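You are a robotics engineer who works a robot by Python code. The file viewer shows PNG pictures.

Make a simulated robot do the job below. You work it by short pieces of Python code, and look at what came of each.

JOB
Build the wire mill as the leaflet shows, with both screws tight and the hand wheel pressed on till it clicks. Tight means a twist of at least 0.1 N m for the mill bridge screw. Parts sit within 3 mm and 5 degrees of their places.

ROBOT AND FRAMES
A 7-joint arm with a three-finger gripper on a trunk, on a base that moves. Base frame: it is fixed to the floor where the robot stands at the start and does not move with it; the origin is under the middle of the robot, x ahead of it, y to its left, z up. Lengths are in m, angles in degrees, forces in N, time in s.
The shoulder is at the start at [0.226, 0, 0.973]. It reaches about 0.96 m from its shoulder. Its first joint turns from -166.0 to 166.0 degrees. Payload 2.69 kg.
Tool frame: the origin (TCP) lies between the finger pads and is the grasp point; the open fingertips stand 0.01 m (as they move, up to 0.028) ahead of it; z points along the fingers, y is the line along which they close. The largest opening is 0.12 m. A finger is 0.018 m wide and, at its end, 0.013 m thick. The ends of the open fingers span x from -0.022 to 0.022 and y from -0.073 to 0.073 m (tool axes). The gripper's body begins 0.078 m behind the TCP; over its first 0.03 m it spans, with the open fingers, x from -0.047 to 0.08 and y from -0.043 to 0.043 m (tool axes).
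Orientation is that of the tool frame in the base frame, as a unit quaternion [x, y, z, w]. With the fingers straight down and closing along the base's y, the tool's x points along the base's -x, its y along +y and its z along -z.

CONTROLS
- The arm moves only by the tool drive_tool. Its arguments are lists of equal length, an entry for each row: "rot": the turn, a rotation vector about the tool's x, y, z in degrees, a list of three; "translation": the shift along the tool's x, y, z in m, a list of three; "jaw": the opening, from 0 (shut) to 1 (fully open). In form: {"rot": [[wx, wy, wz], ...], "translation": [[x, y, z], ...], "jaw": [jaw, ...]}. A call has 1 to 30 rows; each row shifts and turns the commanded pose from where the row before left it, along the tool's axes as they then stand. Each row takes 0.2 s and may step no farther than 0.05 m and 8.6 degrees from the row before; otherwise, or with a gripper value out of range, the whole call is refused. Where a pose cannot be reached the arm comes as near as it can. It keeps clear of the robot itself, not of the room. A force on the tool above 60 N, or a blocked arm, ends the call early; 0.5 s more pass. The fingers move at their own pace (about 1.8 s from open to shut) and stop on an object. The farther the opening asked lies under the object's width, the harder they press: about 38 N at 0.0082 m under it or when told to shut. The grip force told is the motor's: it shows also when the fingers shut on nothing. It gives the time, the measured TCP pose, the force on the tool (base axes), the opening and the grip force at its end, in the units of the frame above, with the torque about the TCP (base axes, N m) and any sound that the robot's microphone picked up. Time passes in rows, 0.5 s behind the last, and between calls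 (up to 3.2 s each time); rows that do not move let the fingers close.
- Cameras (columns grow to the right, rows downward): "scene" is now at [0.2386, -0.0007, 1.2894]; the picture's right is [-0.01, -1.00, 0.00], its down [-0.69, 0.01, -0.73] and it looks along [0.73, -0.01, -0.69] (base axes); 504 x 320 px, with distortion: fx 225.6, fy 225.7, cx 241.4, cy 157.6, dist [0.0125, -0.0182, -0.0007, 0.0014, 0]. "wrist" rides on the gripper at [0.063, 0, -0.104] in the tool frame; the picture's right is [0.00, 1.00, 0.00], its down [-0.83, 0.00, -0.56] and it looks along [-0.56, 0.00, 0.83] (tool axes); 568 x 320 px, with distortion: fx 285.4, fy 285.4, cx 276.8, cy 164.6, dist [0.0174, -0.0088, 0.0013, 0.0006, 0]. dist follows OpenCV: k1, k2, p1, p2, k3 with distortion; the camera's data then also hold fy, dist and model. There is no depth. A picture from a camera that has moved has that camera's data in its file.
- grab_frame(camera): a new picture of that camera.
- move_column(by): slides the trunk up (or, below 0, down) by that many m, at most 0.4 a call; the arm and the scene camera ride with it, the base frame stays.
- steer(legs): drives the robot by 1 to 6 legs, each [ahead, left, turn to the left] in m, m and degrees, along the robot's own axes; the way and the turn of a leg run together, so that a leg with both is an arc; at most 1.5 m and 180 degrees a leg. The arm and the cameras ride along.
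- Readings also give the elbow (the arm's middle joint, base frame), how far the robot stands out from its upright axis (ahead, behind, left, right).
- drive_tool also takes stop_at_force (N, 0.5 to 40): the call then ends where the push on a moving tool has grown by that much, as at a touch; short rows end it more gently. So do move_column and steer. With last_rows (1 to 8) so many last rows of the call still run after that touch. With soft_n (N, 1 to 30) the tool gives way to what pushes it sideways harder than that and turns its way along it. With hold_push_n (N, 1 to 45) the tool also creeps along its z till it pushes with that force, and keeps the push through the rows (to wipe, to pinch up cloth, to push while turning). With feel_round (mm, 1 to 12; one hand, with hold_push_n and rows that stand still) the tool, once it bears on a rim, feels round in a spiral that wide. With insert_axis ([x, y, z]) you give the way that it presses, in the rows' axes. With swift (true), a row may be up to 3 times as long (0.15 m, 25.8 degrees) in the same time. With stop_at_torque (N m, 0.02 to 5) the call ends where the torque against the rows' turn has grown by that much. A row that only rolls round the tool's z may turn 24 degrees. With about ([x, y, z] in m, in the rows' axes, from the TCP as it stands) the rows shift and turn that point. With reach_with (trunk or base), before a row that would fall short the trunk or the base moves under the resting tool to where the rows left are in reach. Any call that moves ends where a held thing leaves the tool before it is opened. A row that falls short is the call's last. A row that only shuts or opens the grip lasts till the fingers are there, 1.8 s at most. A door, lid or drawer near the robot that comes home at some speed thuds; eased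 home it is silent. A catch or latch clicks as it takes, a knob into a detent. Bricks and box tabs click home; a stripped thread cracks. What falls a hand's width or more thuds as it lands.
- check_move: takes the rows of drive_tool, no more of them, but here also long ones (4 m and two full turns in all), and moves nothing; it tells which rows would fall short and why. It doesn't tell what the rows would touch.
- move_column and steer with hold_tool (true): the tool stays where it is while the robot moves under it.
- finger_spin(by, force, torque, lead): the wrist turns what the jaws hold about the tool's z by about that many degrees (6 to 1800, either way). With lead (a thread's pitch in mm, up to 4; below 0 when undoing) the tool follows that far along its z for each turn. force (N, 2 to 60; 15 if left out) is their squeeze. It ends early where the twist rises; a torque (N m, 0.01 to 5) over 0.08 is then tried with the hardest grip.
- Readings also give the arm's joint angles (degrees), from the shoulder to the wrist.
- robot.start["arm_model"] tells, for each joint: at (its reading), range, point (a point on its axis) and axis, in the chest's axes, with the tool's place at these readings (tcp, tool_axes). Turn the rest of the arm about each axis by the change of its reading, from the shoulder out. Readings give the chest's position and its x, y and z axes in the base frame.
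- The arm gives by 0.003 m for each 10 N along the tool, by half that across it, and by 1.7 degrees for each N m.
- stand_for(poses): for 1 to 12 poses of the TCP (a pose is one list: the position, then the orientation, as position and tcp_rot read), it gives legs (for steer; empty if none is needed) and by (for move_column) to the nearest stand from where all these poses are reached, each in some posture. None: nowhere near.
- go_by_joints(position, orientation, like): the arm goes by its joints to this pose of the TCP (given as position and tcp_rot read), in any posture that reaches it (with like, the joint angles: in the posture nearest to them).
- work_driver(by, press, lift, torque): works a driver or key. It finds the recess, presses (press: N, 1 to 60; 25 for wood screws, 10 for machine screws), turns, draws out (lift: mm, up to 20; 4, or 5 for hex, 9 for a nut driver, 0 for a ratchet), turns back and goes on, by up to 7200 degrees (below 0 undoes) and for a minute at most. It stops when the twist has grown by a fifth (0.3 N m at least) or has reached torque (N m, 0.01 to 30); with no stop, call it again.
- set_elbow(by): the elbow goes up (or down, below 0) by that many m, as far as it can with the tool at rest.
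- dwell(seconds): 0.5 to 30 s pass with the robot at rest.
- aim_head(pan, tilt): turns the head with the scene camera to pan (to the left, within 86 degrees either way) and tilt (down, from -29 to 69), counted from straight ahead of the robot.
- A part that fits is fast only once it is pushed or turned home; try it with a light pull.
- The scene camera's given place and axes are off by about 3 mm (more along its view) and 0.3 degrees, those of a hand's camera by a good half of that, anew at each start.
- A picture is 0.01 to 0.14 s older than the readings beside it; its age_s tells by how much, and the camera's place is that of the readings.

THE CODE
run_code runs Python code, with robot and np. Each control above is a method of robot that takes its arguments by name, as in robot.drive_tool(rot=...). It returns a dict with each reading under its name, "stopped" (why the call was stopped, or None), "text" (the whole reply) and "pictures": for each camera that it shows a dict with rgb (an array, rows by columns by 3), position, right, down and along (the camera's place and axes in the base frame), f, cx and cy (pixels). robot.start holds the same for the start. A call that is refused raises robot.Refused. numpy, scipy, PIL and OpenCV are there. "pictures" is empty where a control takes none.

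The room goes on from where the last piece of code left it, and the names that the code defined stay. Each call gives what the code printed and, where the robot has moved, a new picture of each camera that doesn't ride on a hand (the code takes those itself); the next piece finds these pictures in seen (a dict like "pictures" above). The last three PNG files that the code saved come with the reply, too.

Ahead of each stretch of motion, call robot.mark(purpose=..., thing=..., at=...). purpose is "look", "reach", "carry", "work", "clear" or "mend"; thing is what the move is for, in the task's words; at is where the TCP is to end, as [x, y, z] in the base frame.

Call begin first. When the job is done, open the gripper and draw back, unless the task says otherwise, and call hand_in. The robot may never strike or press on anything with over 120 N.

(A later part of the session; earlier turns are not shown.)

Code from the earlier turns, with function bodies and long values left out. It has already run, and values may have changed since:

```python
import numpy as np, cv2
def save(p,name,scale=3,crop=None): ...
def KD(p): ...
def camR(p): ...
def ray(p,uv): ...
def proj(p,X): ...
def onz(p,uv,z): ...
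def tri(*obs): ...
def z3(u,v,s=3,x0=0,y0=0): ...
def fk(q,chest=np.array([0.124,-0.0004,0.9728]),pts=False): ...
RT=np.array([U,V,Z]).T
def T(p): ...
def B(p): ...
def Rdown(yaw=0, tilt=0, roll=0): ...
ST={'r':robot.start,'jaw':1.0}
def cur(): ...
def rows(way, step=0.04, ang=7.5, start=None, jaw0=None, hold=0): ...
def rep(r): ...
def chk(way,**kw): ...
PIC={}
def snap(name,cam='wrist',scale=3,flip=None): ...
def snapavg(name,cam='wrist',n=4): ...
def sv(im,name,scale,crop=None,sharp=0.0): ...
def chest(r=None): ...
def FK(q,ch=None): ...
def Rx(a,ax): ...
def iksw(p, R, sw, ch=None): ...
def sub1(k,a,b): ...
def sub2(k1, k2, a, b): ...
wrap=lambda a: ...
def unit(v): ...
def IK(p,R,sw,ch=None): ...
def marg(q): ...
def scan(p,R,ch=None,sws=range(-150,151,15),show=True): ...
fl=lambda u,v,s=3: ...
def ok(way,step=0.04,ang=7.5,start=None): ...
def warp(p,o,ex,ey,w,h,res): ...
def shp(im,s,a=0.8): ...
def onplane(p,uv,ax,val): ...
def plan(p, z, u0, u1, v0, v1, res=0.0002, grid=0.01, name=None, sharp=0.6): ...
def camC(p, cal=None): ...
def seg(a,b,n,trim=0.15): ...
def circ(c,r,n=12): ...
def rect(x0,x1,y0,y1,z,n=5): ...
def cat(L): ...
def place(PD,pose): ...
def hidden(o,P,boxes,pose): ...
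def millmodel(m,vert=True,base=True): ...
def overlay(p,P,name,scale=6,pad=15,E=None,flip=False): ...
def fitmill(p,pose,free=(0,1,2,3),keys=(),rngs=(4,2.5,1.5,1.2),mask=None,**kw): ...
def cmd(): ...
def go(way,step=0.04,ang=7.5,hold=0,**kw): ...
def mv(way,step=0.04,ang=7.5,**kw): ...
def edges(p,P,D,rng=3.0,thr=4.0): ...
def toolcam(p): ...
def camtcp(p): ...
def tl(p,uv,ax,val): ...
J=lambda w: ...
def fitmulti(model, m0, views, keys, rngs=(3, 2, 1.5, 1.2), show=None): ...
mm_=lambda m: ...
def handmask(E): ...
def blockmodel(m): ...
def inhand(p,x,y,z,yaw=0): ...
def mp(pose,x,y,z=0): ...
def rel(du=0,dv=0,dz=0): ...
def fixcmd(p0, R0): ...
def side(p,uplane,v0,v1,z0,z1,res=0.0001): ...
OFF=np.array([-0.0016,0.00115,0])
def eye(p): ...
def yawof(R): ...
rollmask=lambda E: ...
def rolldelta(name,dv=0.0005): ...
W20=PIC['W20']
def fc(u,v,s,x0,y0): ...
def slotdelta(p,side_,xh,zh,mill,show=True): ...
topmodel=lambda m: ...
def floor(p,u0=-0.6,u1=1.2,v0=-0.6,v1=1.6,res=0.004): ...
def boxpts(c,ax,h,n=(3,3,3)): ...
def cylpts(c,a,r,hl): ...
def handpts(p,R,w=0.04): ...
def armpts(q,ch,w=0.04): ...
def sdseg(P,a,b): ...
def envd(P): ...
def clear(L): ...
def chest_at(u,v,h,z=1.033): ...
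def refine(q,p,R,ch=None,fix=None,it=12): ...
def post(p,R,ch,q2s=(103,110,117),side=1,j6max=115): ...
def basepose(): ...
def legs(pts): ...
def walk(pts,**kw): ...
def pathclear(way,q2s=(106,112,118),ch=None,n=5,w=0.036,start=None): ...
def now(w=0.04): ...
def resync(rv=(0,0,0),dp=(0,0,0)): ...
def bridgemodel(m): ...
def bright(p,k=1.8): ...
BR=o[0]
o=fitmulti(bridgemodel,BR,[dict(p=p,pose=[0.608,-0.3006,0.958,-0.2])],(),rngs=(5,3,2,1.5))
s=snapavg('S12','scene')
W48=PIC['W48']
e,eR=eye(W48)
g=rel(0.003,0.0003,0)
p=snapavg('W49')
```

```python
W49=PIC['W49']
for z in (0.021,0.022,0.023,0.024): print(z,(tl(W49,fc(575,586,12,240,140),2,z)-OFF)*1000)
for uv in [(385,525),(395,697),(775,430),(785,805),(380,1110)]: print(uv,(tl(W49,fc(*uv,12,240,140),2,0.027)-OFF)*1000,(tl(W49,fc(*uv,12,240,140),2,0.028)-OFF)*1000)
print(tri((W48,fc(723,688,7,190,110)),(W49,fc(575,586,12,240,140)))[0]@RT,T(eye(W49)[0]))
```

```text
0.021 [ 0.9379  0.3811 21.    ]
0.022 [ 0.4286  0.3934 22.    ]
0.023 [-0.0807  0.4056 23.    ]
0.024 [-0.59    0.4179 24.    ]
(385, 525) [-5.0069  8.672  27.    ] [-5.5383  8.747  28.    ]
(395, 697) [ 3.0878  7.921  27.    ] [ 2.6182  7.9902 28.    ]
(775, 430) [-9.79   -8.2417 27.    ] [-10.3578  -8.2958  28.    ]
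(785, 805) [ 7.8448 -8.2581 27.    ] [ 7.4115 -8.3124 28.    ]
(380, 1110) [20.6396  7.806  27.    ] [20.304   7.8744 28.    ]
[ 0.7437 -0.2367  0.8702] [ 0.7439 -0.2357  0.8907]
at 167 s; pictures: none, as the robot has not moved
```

```python
OFF=np.array([-0.0027,0.00105,0])
mv([(rel(0.0002,-0.002,0.0005),None,J(0.012)),(None,None,J(0.012))])
go([(None,None,J(0.003))],hold=1)
p=snapavg('W50'); sv(p['rgb'][::-1,::-1],'a.png',12,(240,140,340,240),0.5)
```

```text
t 167.6 stopped: None | T [ 0.7478 -0.2387  0.8905] | F(T) [ 0.6 -0.   0.2] tq [-0.02 -0.04 -0.02] | w 0.0116 gf 0.1 | q [-66.3, 101.8, 84.5, 109.5, 77.3, 91.5, 47.3]
   > joints allow a turn about the tool's z of: [120.0, -220.0]
   err mm(T) [ 0.6  1.5 -1.5] deg(T) [0.6  0.13 0.22] rows 2
t 168.7 stopped: None | T [ 0.7478 -0.2387  0.8904] | F(T) [-0.1  0.6 -0.1] tq [-0.01  0.04 -0.01] | w 0.0089 gf 28.9 | q [-66.3, 101.8, 84.5, 109.5, 77.3, 91.5, 47.3]
   > mean force: [-0.02, 0.13, -0.16]
   > joints allow a turn about the tool's z of: [120.0, -220.0]
   err mm(T) [ 0.6  1.5 -1.6] deg(T) [0.6  0.13 0.22] rows 2
at 169 s; pictures: scene, a.png
```

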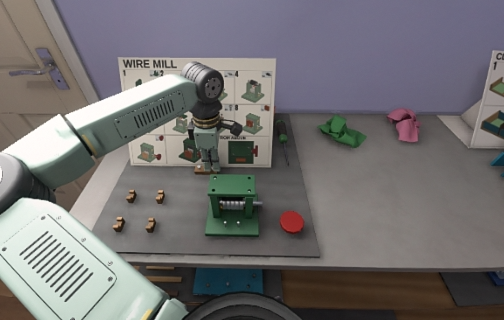

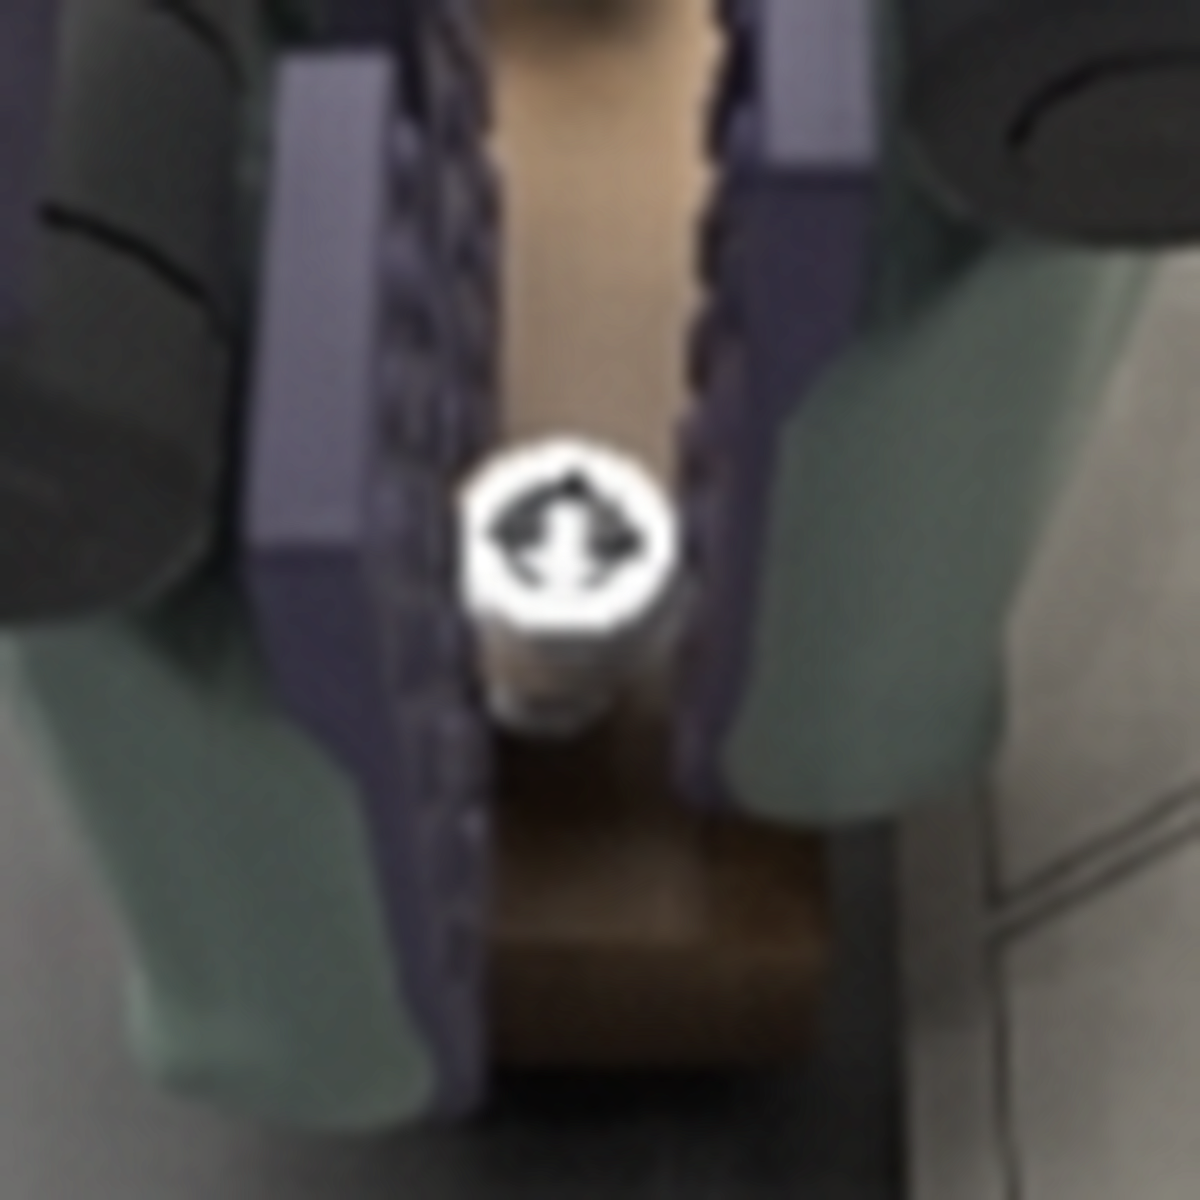

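```python
robot.mark(purpose='carry',thing='first bridge screw into the back-right hole',at=list(B([0.628,-0.341,0.99])))
mv([(rel(0,0,0.02),None,None,0.005),(B([0.735,-0.25,0.99]),None,None,0.03),(B([0.70,-0.28,1.015]),None,None,0.03)])
p=snapavg('W51'); sv(p['rgb'][::-1,::-1],'a.png',12,(240,140,340,240),0.5)
s=snapavg('S13','scene'); uv=proj(s,cur()[0]-[0,0,0.035])[0].astype(int); sv(s,'b.png',20,(uv[0]-25,uv[1]-25,uv[0]+25,uv[1]+20),0.6)
```

```text
t 171.0 stopped: None | T [ 0.6994 -0.2809  1.0163] | F(T) [-0.3 -0.3  0.3] tq [-0.   -0.01 -0.04] | w 0.0089 gf 28.9 | q [-67.5, 111.4, 70.1, 111.6, 62.9, 99.6, 41.1]
   > joints allow a turn about the tool's z of: [130.0, -50.0]
   err mm(T) [-0.6 -0.9  1.3] deg(T) [0.67 0.03 0.22] rows 9
at 171 s; pictures: scene, a.png, b.png
```

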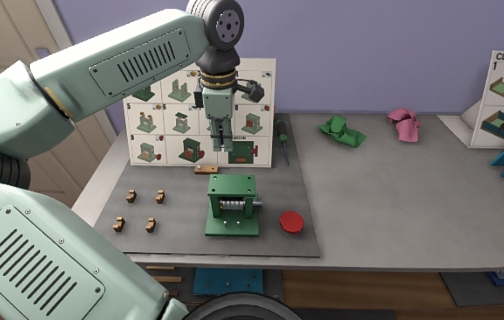

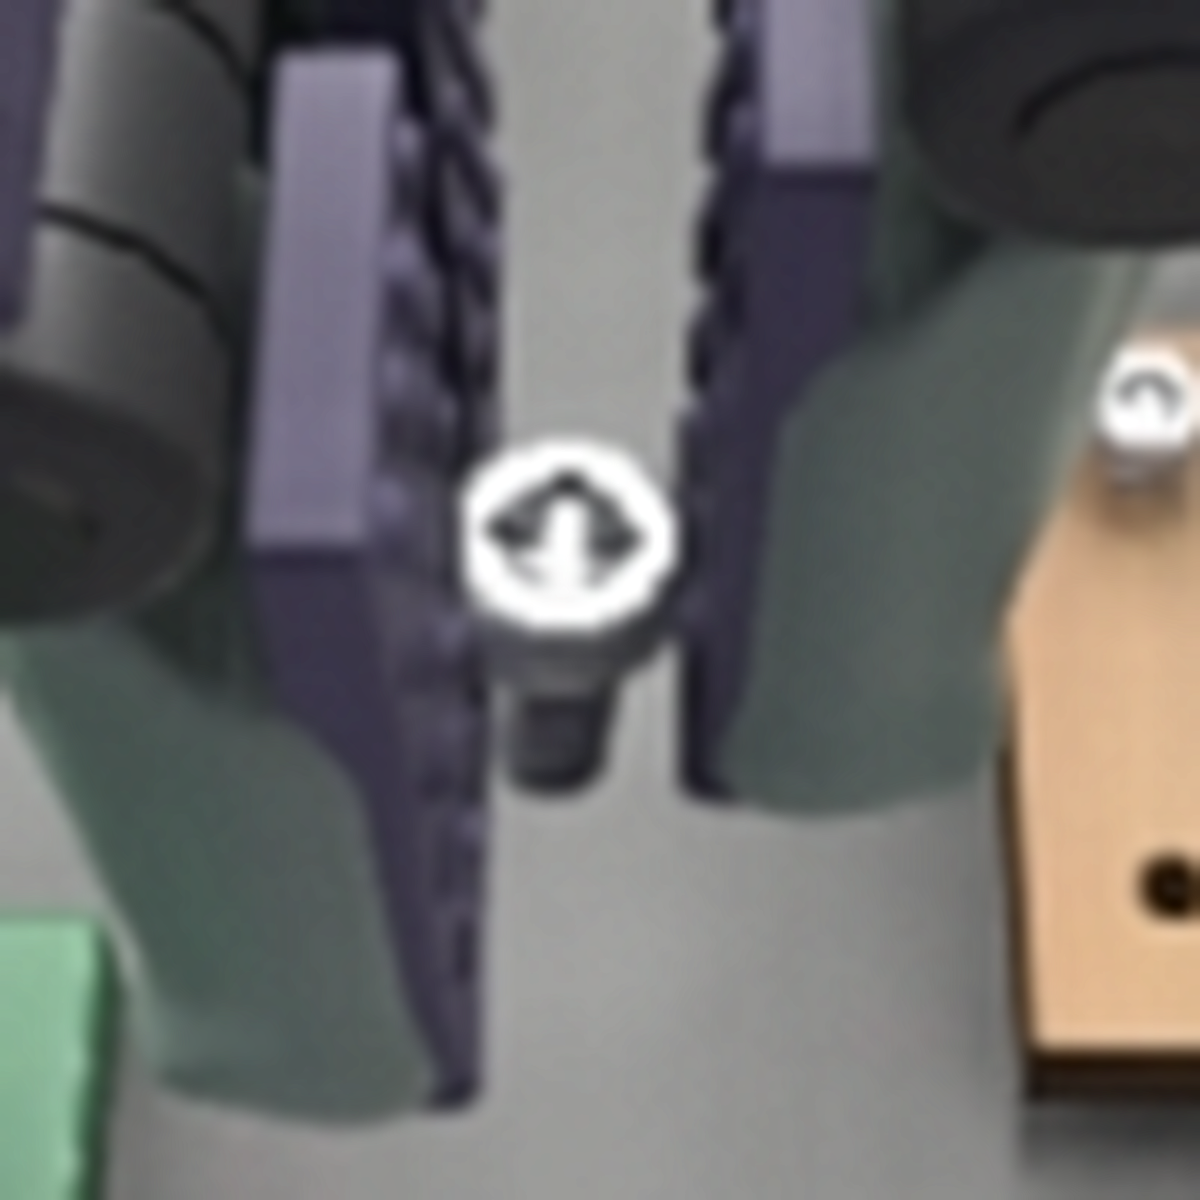

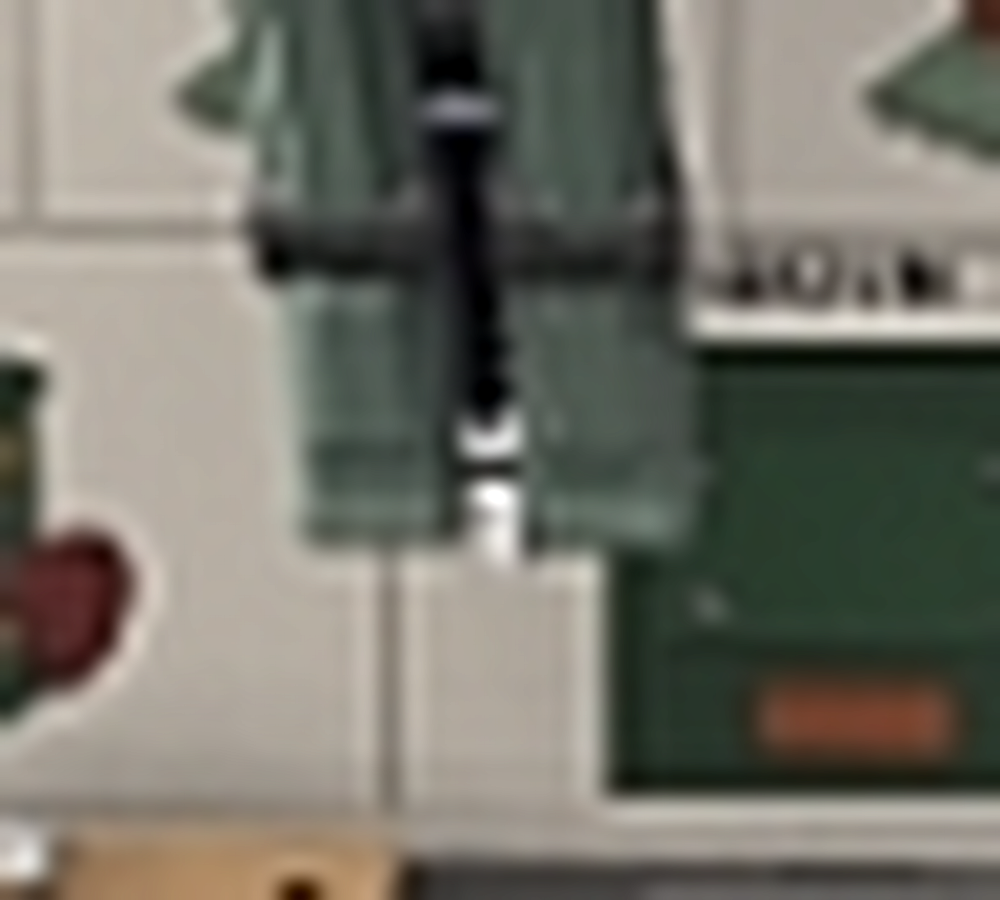

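```python
W51=PIC['W51']
hd=tl(W51,fc(568,535,12,240,140),0,OFF[0]); tip=tl(W51,fc(553,755,12,240,140),0,OFF[0]); print((hd-OFF)*1000,(tip-OFF)*1000)
BRP=[0.6089,-0.3007,0.9597,-0.2]
h=mp(np.array(BRP),BR['hx'],-BR['hy']); print(h)
off=T(cmd()[0]-eye(W51)[0]); print(off)
g=h+off+[0.0015,0,0]
mv([(B([g[0]+0.01,g[1]+0.008,1.016]),None,None,0.03),(B([g[0],g[1],1.006]),None,None,0.008)])
p=snapavg('W52'); sv(p['rgb'][::-1,::-1],'a.png',12,(240,140,340,240),0.5)
fingmask=lambda E: ~((E[:,0]>235)&(E[:,0]<325)&(E[:,1]>84))&~((E[:,0]>195)&(E[:,0]<385)&(E[:,1]>130))
o=fitmulti(bridgemodel,BR,[dict(p=p,pose=BRP,mask=fingmask)],(),rngs=(6,4,3,2,1.5)); print('bridge',o[1],o[2]); overlay(p,o[3][0],'b.png',5,pad=25,flip=True)
tp,tR=camtcp(p); print('delta',(mp(o[1][0],BR['hx'],-BR['hy'])-T(tp+tR@tip))*1000)
```

```text
[ 0.      0.7841 20.4429] [ 0.      1.6644 42.0643]
[ 0.6264 -0.3391  0.9597]
[ 0.0019 -0.002  -0.0004]
t 172.6 stopped: None | T [ 0.6293 -0.341   1.0049] | F(T) [-0.2 -0.3 -0.7] tq [ 0.03  0.01 -0.01] | w 0.0089 gf 28.9 | q [-67.5, 112.5, 65.1, 124.9, 57.5, 96.2, 27.2]
   > joints allow a turn about the tool's z of: [150.0, -30.0]
   err mm(T) [-0.5  0.1 -1.1] deg(T) [0.45 0.16 0.22] rows 6
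bridge [array([ 0.5996, -0.289 ,  0.929 , -0.0582])] 0.06
delta [ -8.7177  11.4996 -33.3456]
at 173 s; pictures: scene, a.png, b.png
```

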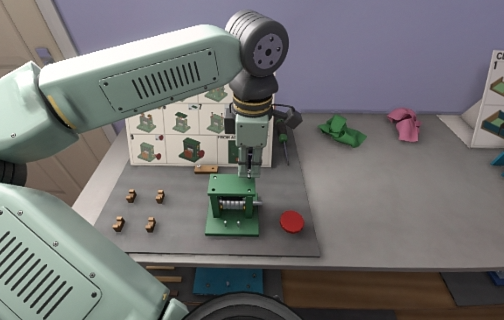

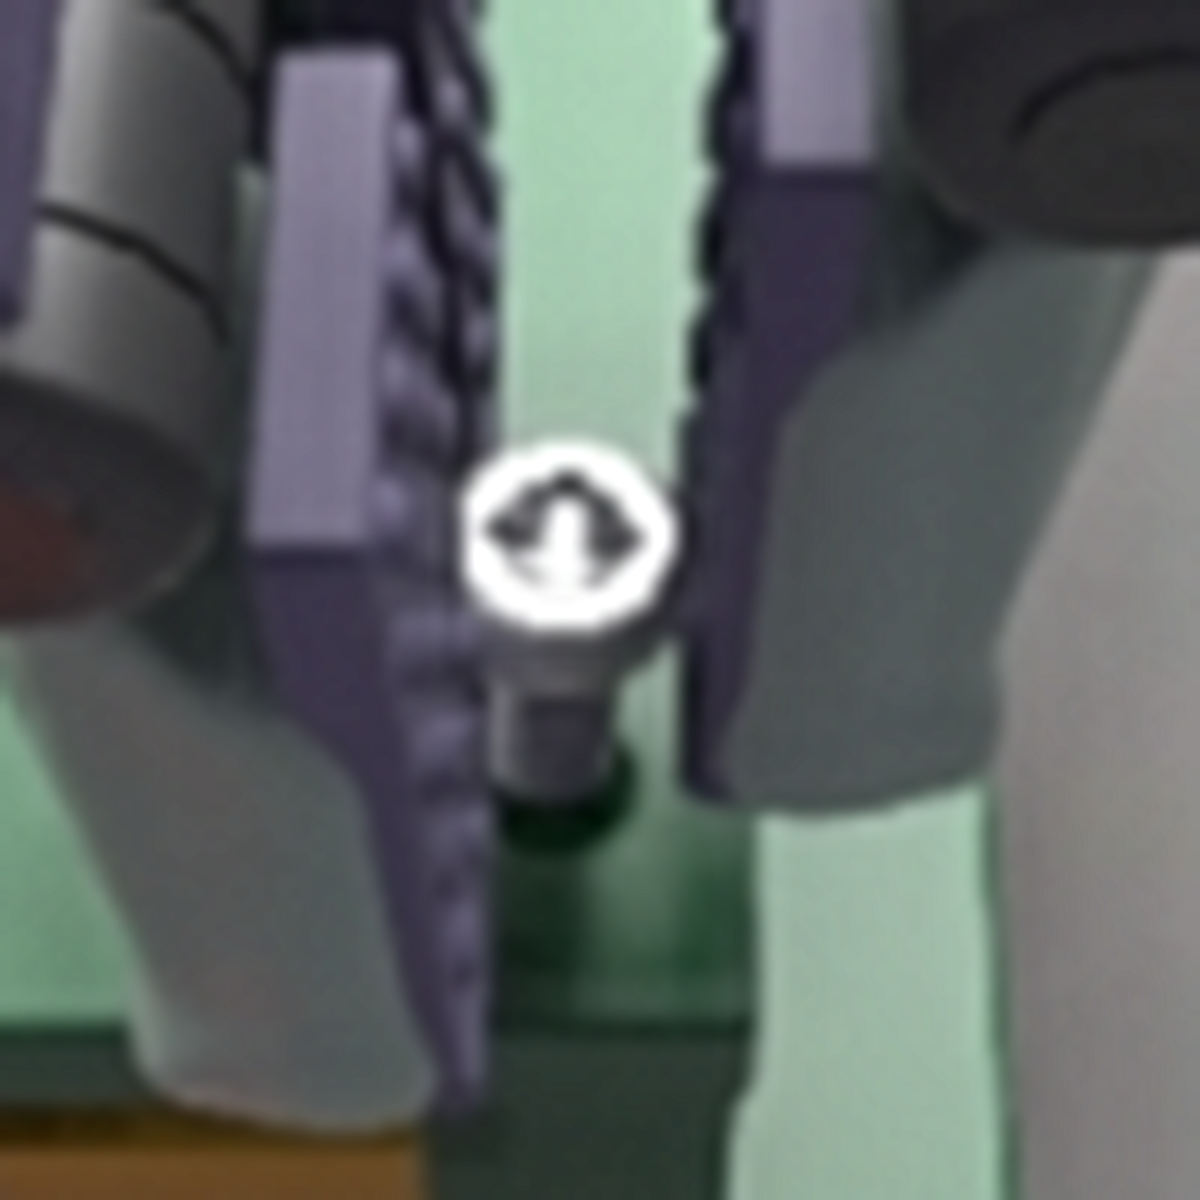

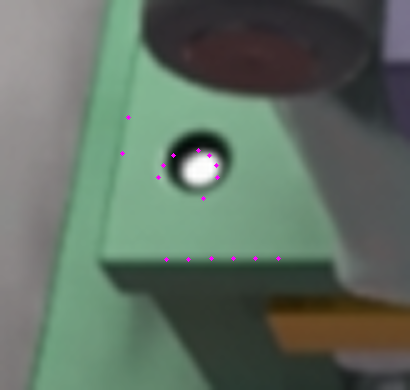

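```python
import inspect
p=snapavg('W53')
im=p['rgb'][::-1,::-1]
sv(im,'a.png',2.5)
sv(im,'b.png',10,crop=(240,110,340,210),sharp=0.6)
s=snapavg('S53','scene'); sv(s,'c.png',3)
```

```text
at 173 s; pictures: a.png, b.png, c.png
```

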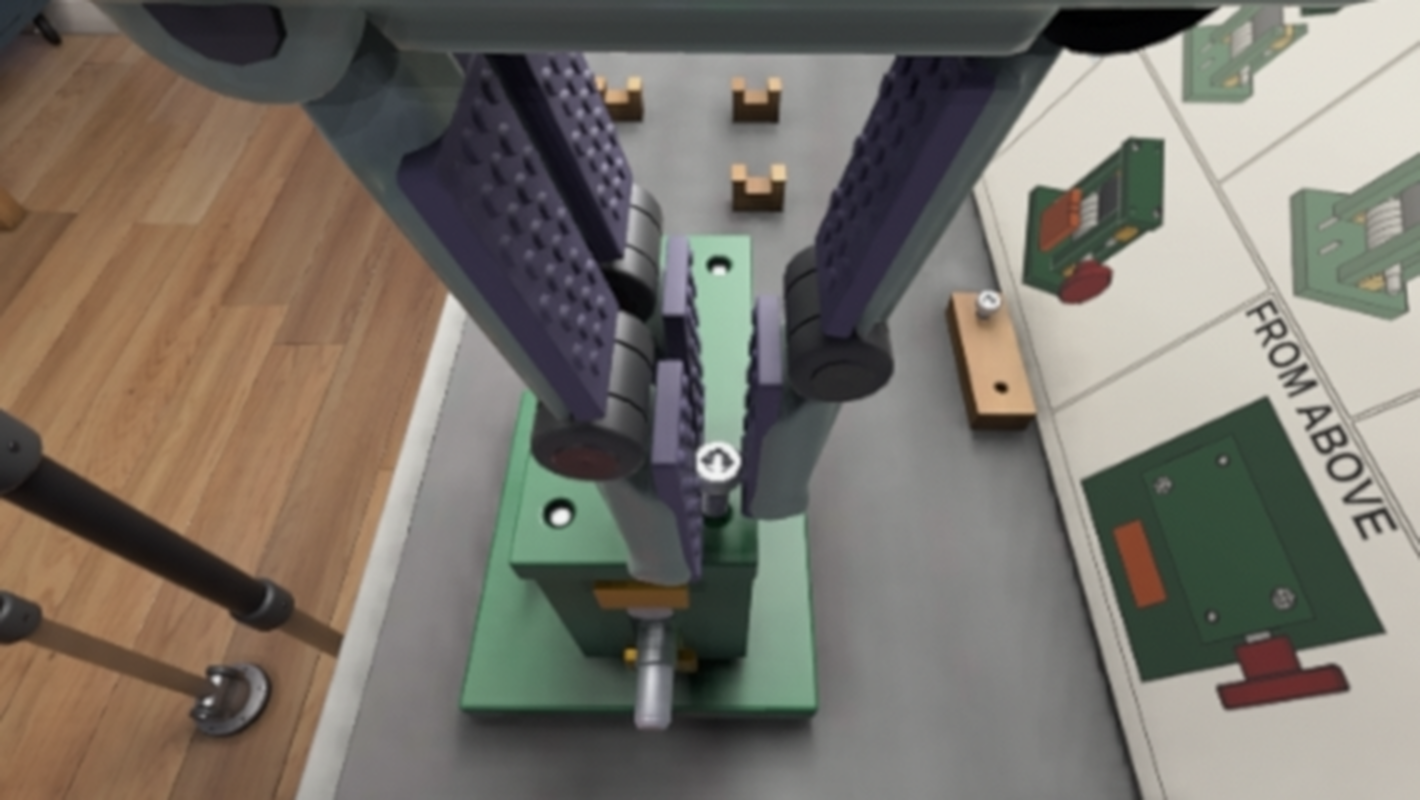

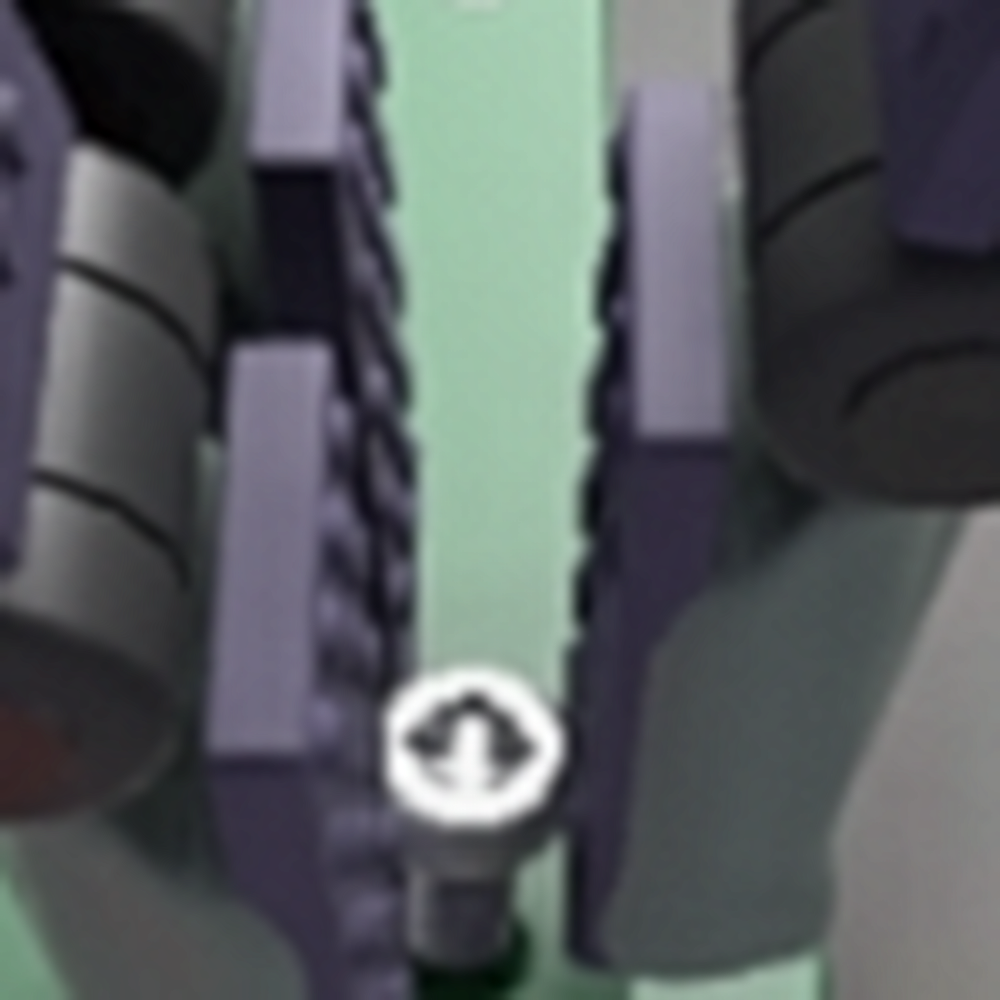

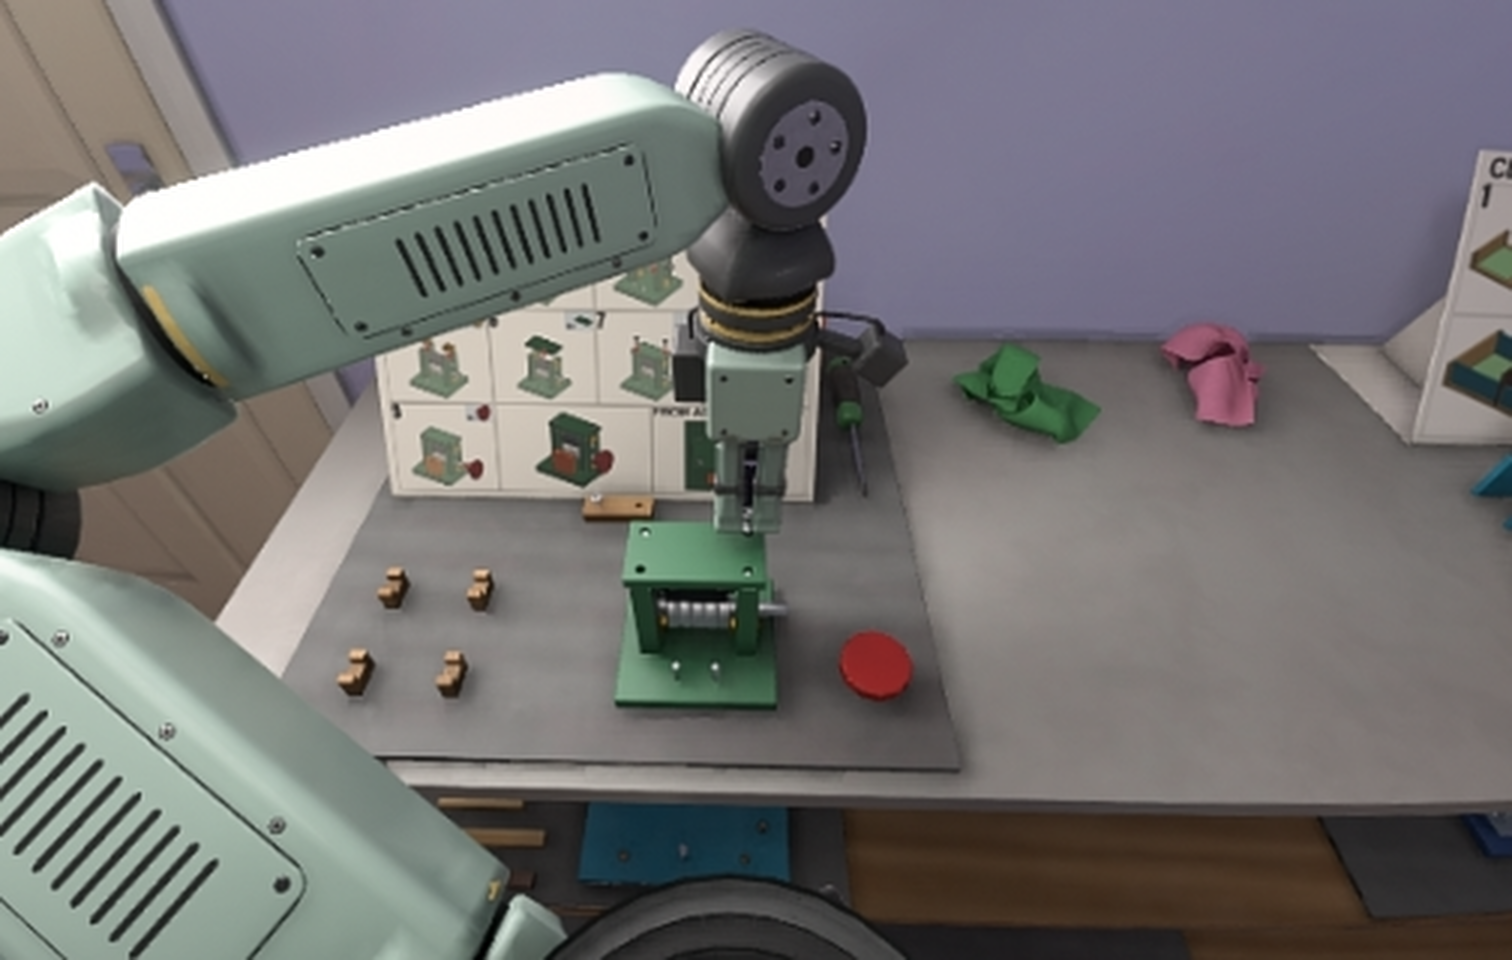

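```python
g=rel(0,0,-0.0155); R=cmd()[1]
robot.mark(purpose="carry",thing="mill bridge screw",at=g.tolist())
r=go([(g,None,None)],step=0.002,stop_at_force=3)
if r['stopped']: fixcmd(g,R)
p=snapavg('W54'); im=p['rgb'][::-1,::-1]
sv(im,'a.png',2.5)
sv(im,'b.png',10,crop=(240,140,340,240),sharp=0.6)
s=snapavg('S54','scene'); sv(s,'c.png',12,crop=(200,140,290,220),sharp=0.5)
```

```text
t 174.8 stopped: stopped in row 8: the force on the tool changed by as much as was asked; the commanded pose now lies on the row's line, as far along as the tool got | T [ 0.6279 -0.3429  0.9916] | F(T) [-3.7 -1.  -2.4] tq [0.03 0.11 0.  ] | w 0.0089 gf 28.3 | q [-67.2, 111.8, 66.8, 125.9, 58.6, 95.3, 26.8]
   > joints allow a turn about the tool's z of: [150.0, -40.0]
   > stopped in row 8: the force on the tool changed by as much as was asked; the commanded pose now lies on the row's line, as far along as the tool got
   err mm(T) [-1.8 -1.8  1.1] deg(T) [0.45 0.57 0.22] rows 8
   (cmd reset to measured)
at 175 s; pictures: scene, a.png, b.png, c.png
```

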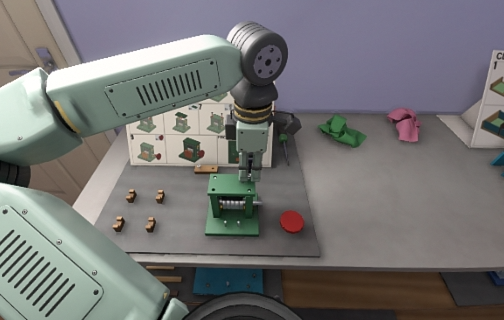

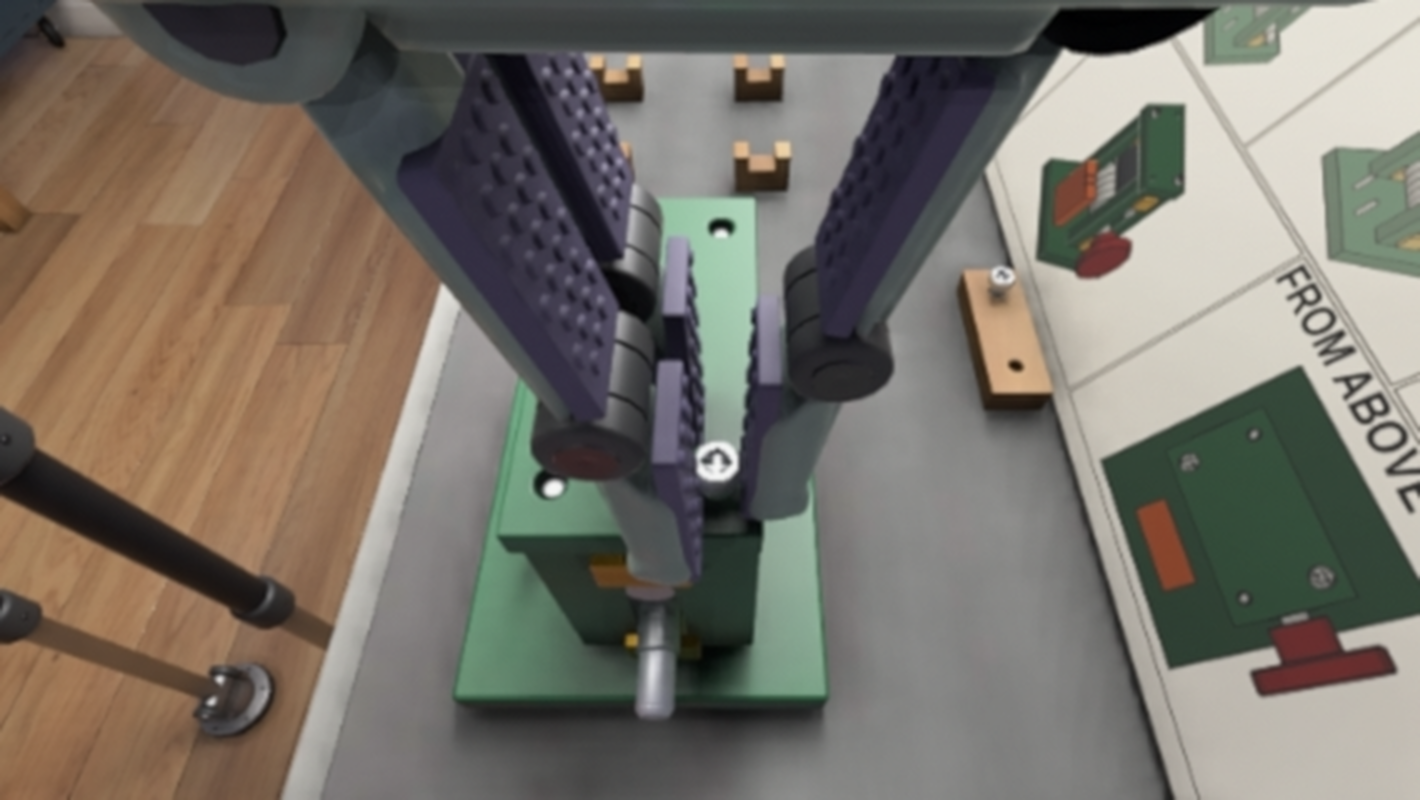

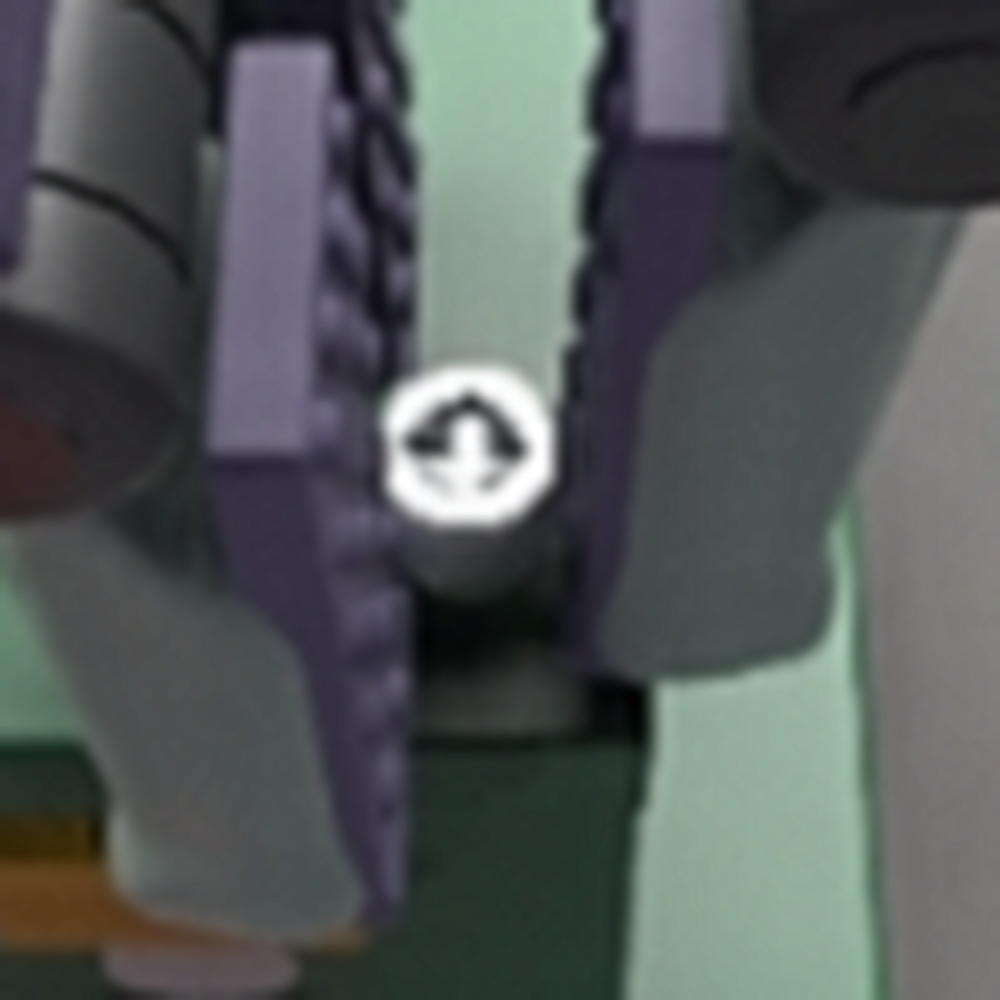

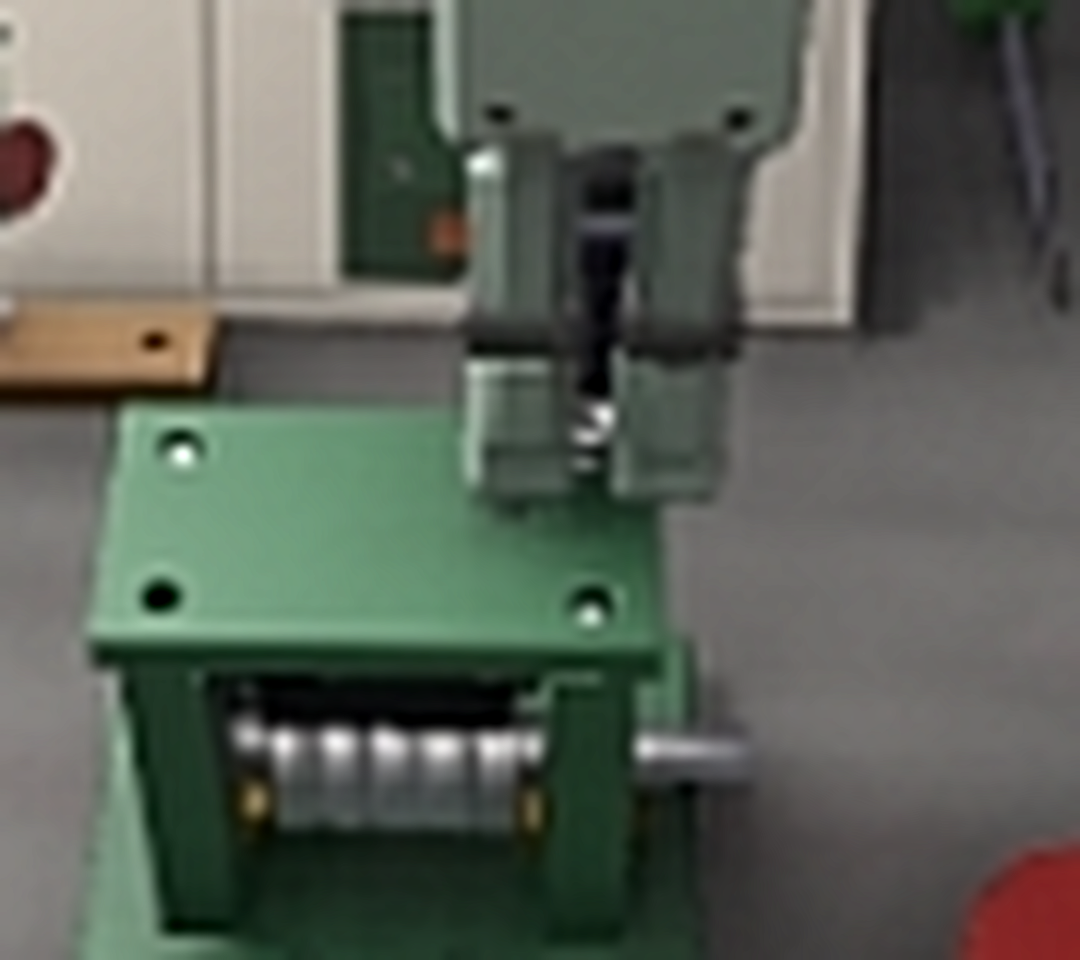

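```python
def greenmask(p):
    def m(E):
        im=p['rgb'].astype(float); out=[]
        for e in E:
            if not np.isfinite(e).all(): out.append(False); continue
            x,y=np.round(e).astype(int); w=im[max(y-3,0):y+4,max(x-3,0):x+4].reshape(-1,3)
            if len(w)==0: out.append(False); continue
            green=((w[:,1]>w[:,0]+18)&(w[:,1]>w[:,2]+10)&(w[:,1]>110)).any()
            purple=((w[:,2]>w[:,1]+12)).any()
            out.append(green and not purple)
        return np.array(out)
    return m
for n in ['W53','W54']:
    p=PIC[n]
    m,ps,e,pts=fitmulti(bridgemodel,BR,[dict(p=p,pose=BRP,free=(0,1,2,3),mask=greenmask(p))],[],rngs=(4,3,2,1.5,1.2))
    tp,tR=camtcp(p)
    hole=mp(ps[0],0.0176,-0.0383)
    print(n,np.round(ps[0],4),e,len(pts[0]),'tcp',T(tp),'hole',hole)
    h=np.array(hole); 
    if len(h)==2: h=np.r_[h,ps[0][2]]
    print(' hole in tool',np.round(tR.T@(B(h)-tp)*1000,1))
    overlay(p,place(bridgemodel(BR)[0],ps[0])[0],n+'.png',scale=6,E=proj(p,pts[0]),flip=True)
```

```text
W53 [ 0.6085 -0.3004  0.9591 -0.3705] 0.11 49 tcp [ 0.6287 -0.3419  1.0044] hole [ 0.6259 -0.3388  0.9591]
 hole in tool [-2.7  2.7 45.3]
W54 [ 0.6068 -0.3014  0.9595 -0.4324] 0.18 47 tcp [ 0.6265 -0.3438  0.9912] hole [ 0.6242 -0.3398  0.9595]
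 hole in tool [-3.7  2.  31.8]
at 175 s; pictures: W53.png, W54.png
```

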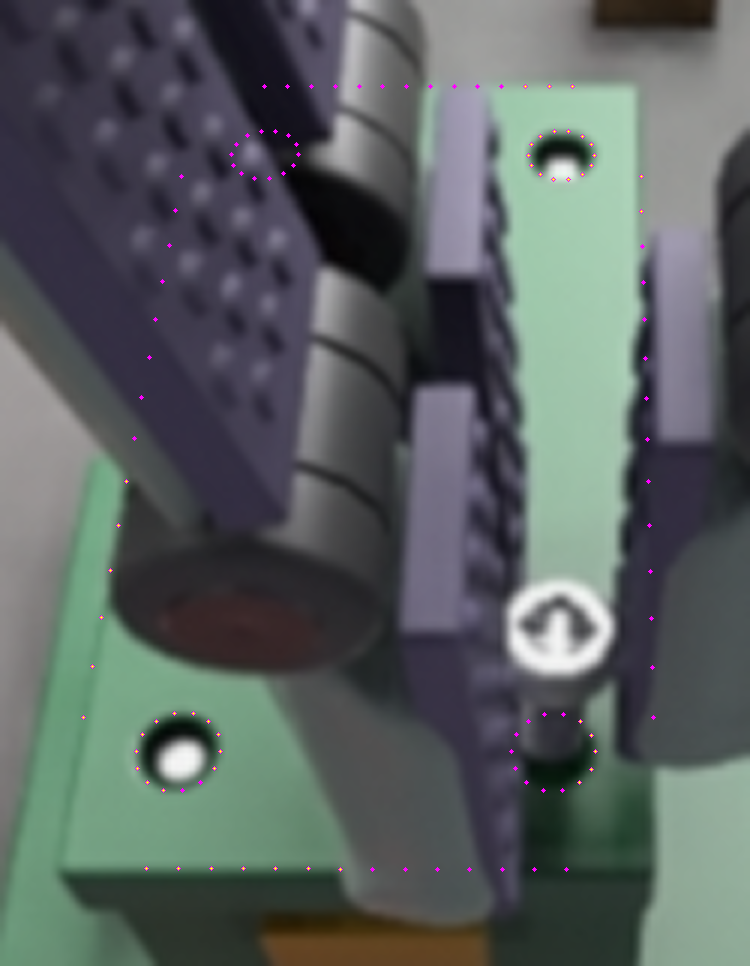

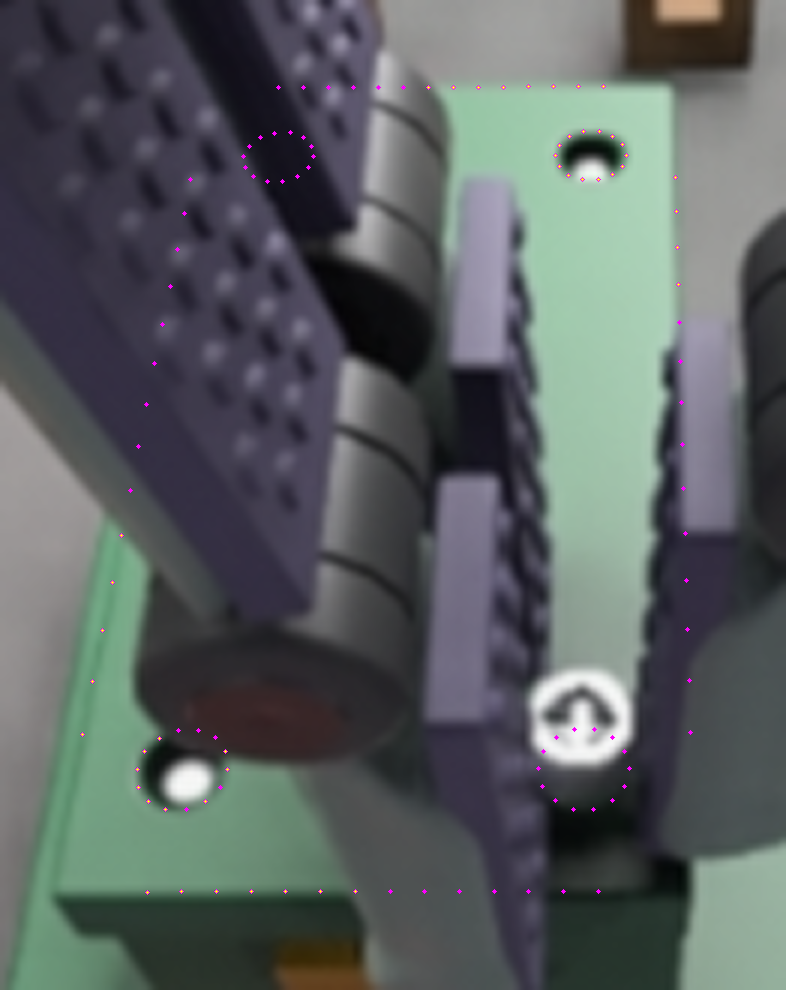

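```python
robot.mark(purpose="work",thing="mill bridge screw",at=rel(-0.0012,0,-0.002).tolist())
r=go([(rel(-0.0012,0,0),None,None)])
print(r['contact_force'])
```

```text
t 175.1 stopped: None | T [ 0.6278 -0.3429  0.9916] | F(T) [-0.7 -0.3 -3.1] tq [-0.    0.08 -0.01] | w 0.0089 gf 28.5 | q [-67.3, 111.8, 66.7, 126.1, 58.8, 95.1, 26.7]
   > joints allow a turn about the tool's z of: [150.0, -30.0]
   err mm(T) [-0.7 -1.8  0. ] deg(T) [0.57 0.38 0.12] rows 1
[-0.5, -0.5, -3.1]
at 175 s; pictures: scene
```

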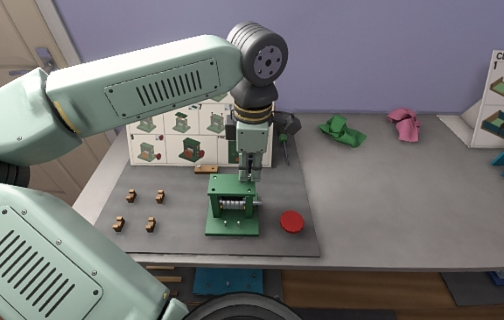

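```python
r=robot.finger_spin(by=1800,force=15,torque=0.2,lead=0.4); ST['r']=r; rep(r)
print(r['text'])
p=snapavg('W55'); im=p['rgb'][::-1,::-1]
sv(im,'a.png',2.5)
sv(im,'b.png',10,crop=(240,140,340,240),sharp=0.6)
s=snapavg('S55','scene'); sv(s,'c.png',12,crop=(200,140,290,220),sharp=0.5)
print(yawof(cur()[1]))
```

```text
t 234.8 stopped: None | T [ 0.6275 -0.3424  0.9928] | F(T) [ 1.   0.  -0.1] tq [ 0.01 -0.01  0.  ] | w 0.0144 gf 0.0 | q [-56.6, 91.5, 57.0, 126.6, 67.6, 115.3, 147.2]
   > mean force: [-0.47, -0.29, -0.79]
   > fingers rolled: 790.0
   > strokes: 9
time_s: 234.8
position: [0.7105, -0.0787, 0.9928]
tcp_rot: [0.167, 0.986, 0.002, -0.001]
contact_force: [0.9, 0.4, -0.1]
mean force: [-0.47, -0.29, -0.79]
torque: [0.01, -0.01, 0.0]
grip_width: 0.0144
grasp_force: 0.0
joint angles: [-56.6, 91.5, 57.0, 126.6, 67.6, 115.3, 147.2]
elbow: [0.489, 0.1522, 1.0618]
trunk travel left (down, up): [-0.611, 0.002]
robot x, y, heading: [0.1881, -0.2839, 23.1]
stands out: [0.608, 0.306, 0.356, 0.306]
chest position: [0.3042, -0.2351, 1.0349]
chest axes: [[0.9189, 0.3946, 0.0], [-0.3946, 0.9189, 0.0], [0.0, 0.0, 1.0]]
head pan, tilt: [0.0, 45.0]
fingers rolled: 790.0
strokes: 9
-41.52632471404314
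at 235 s; pictures: scene, a.png, b.png, c.png
```

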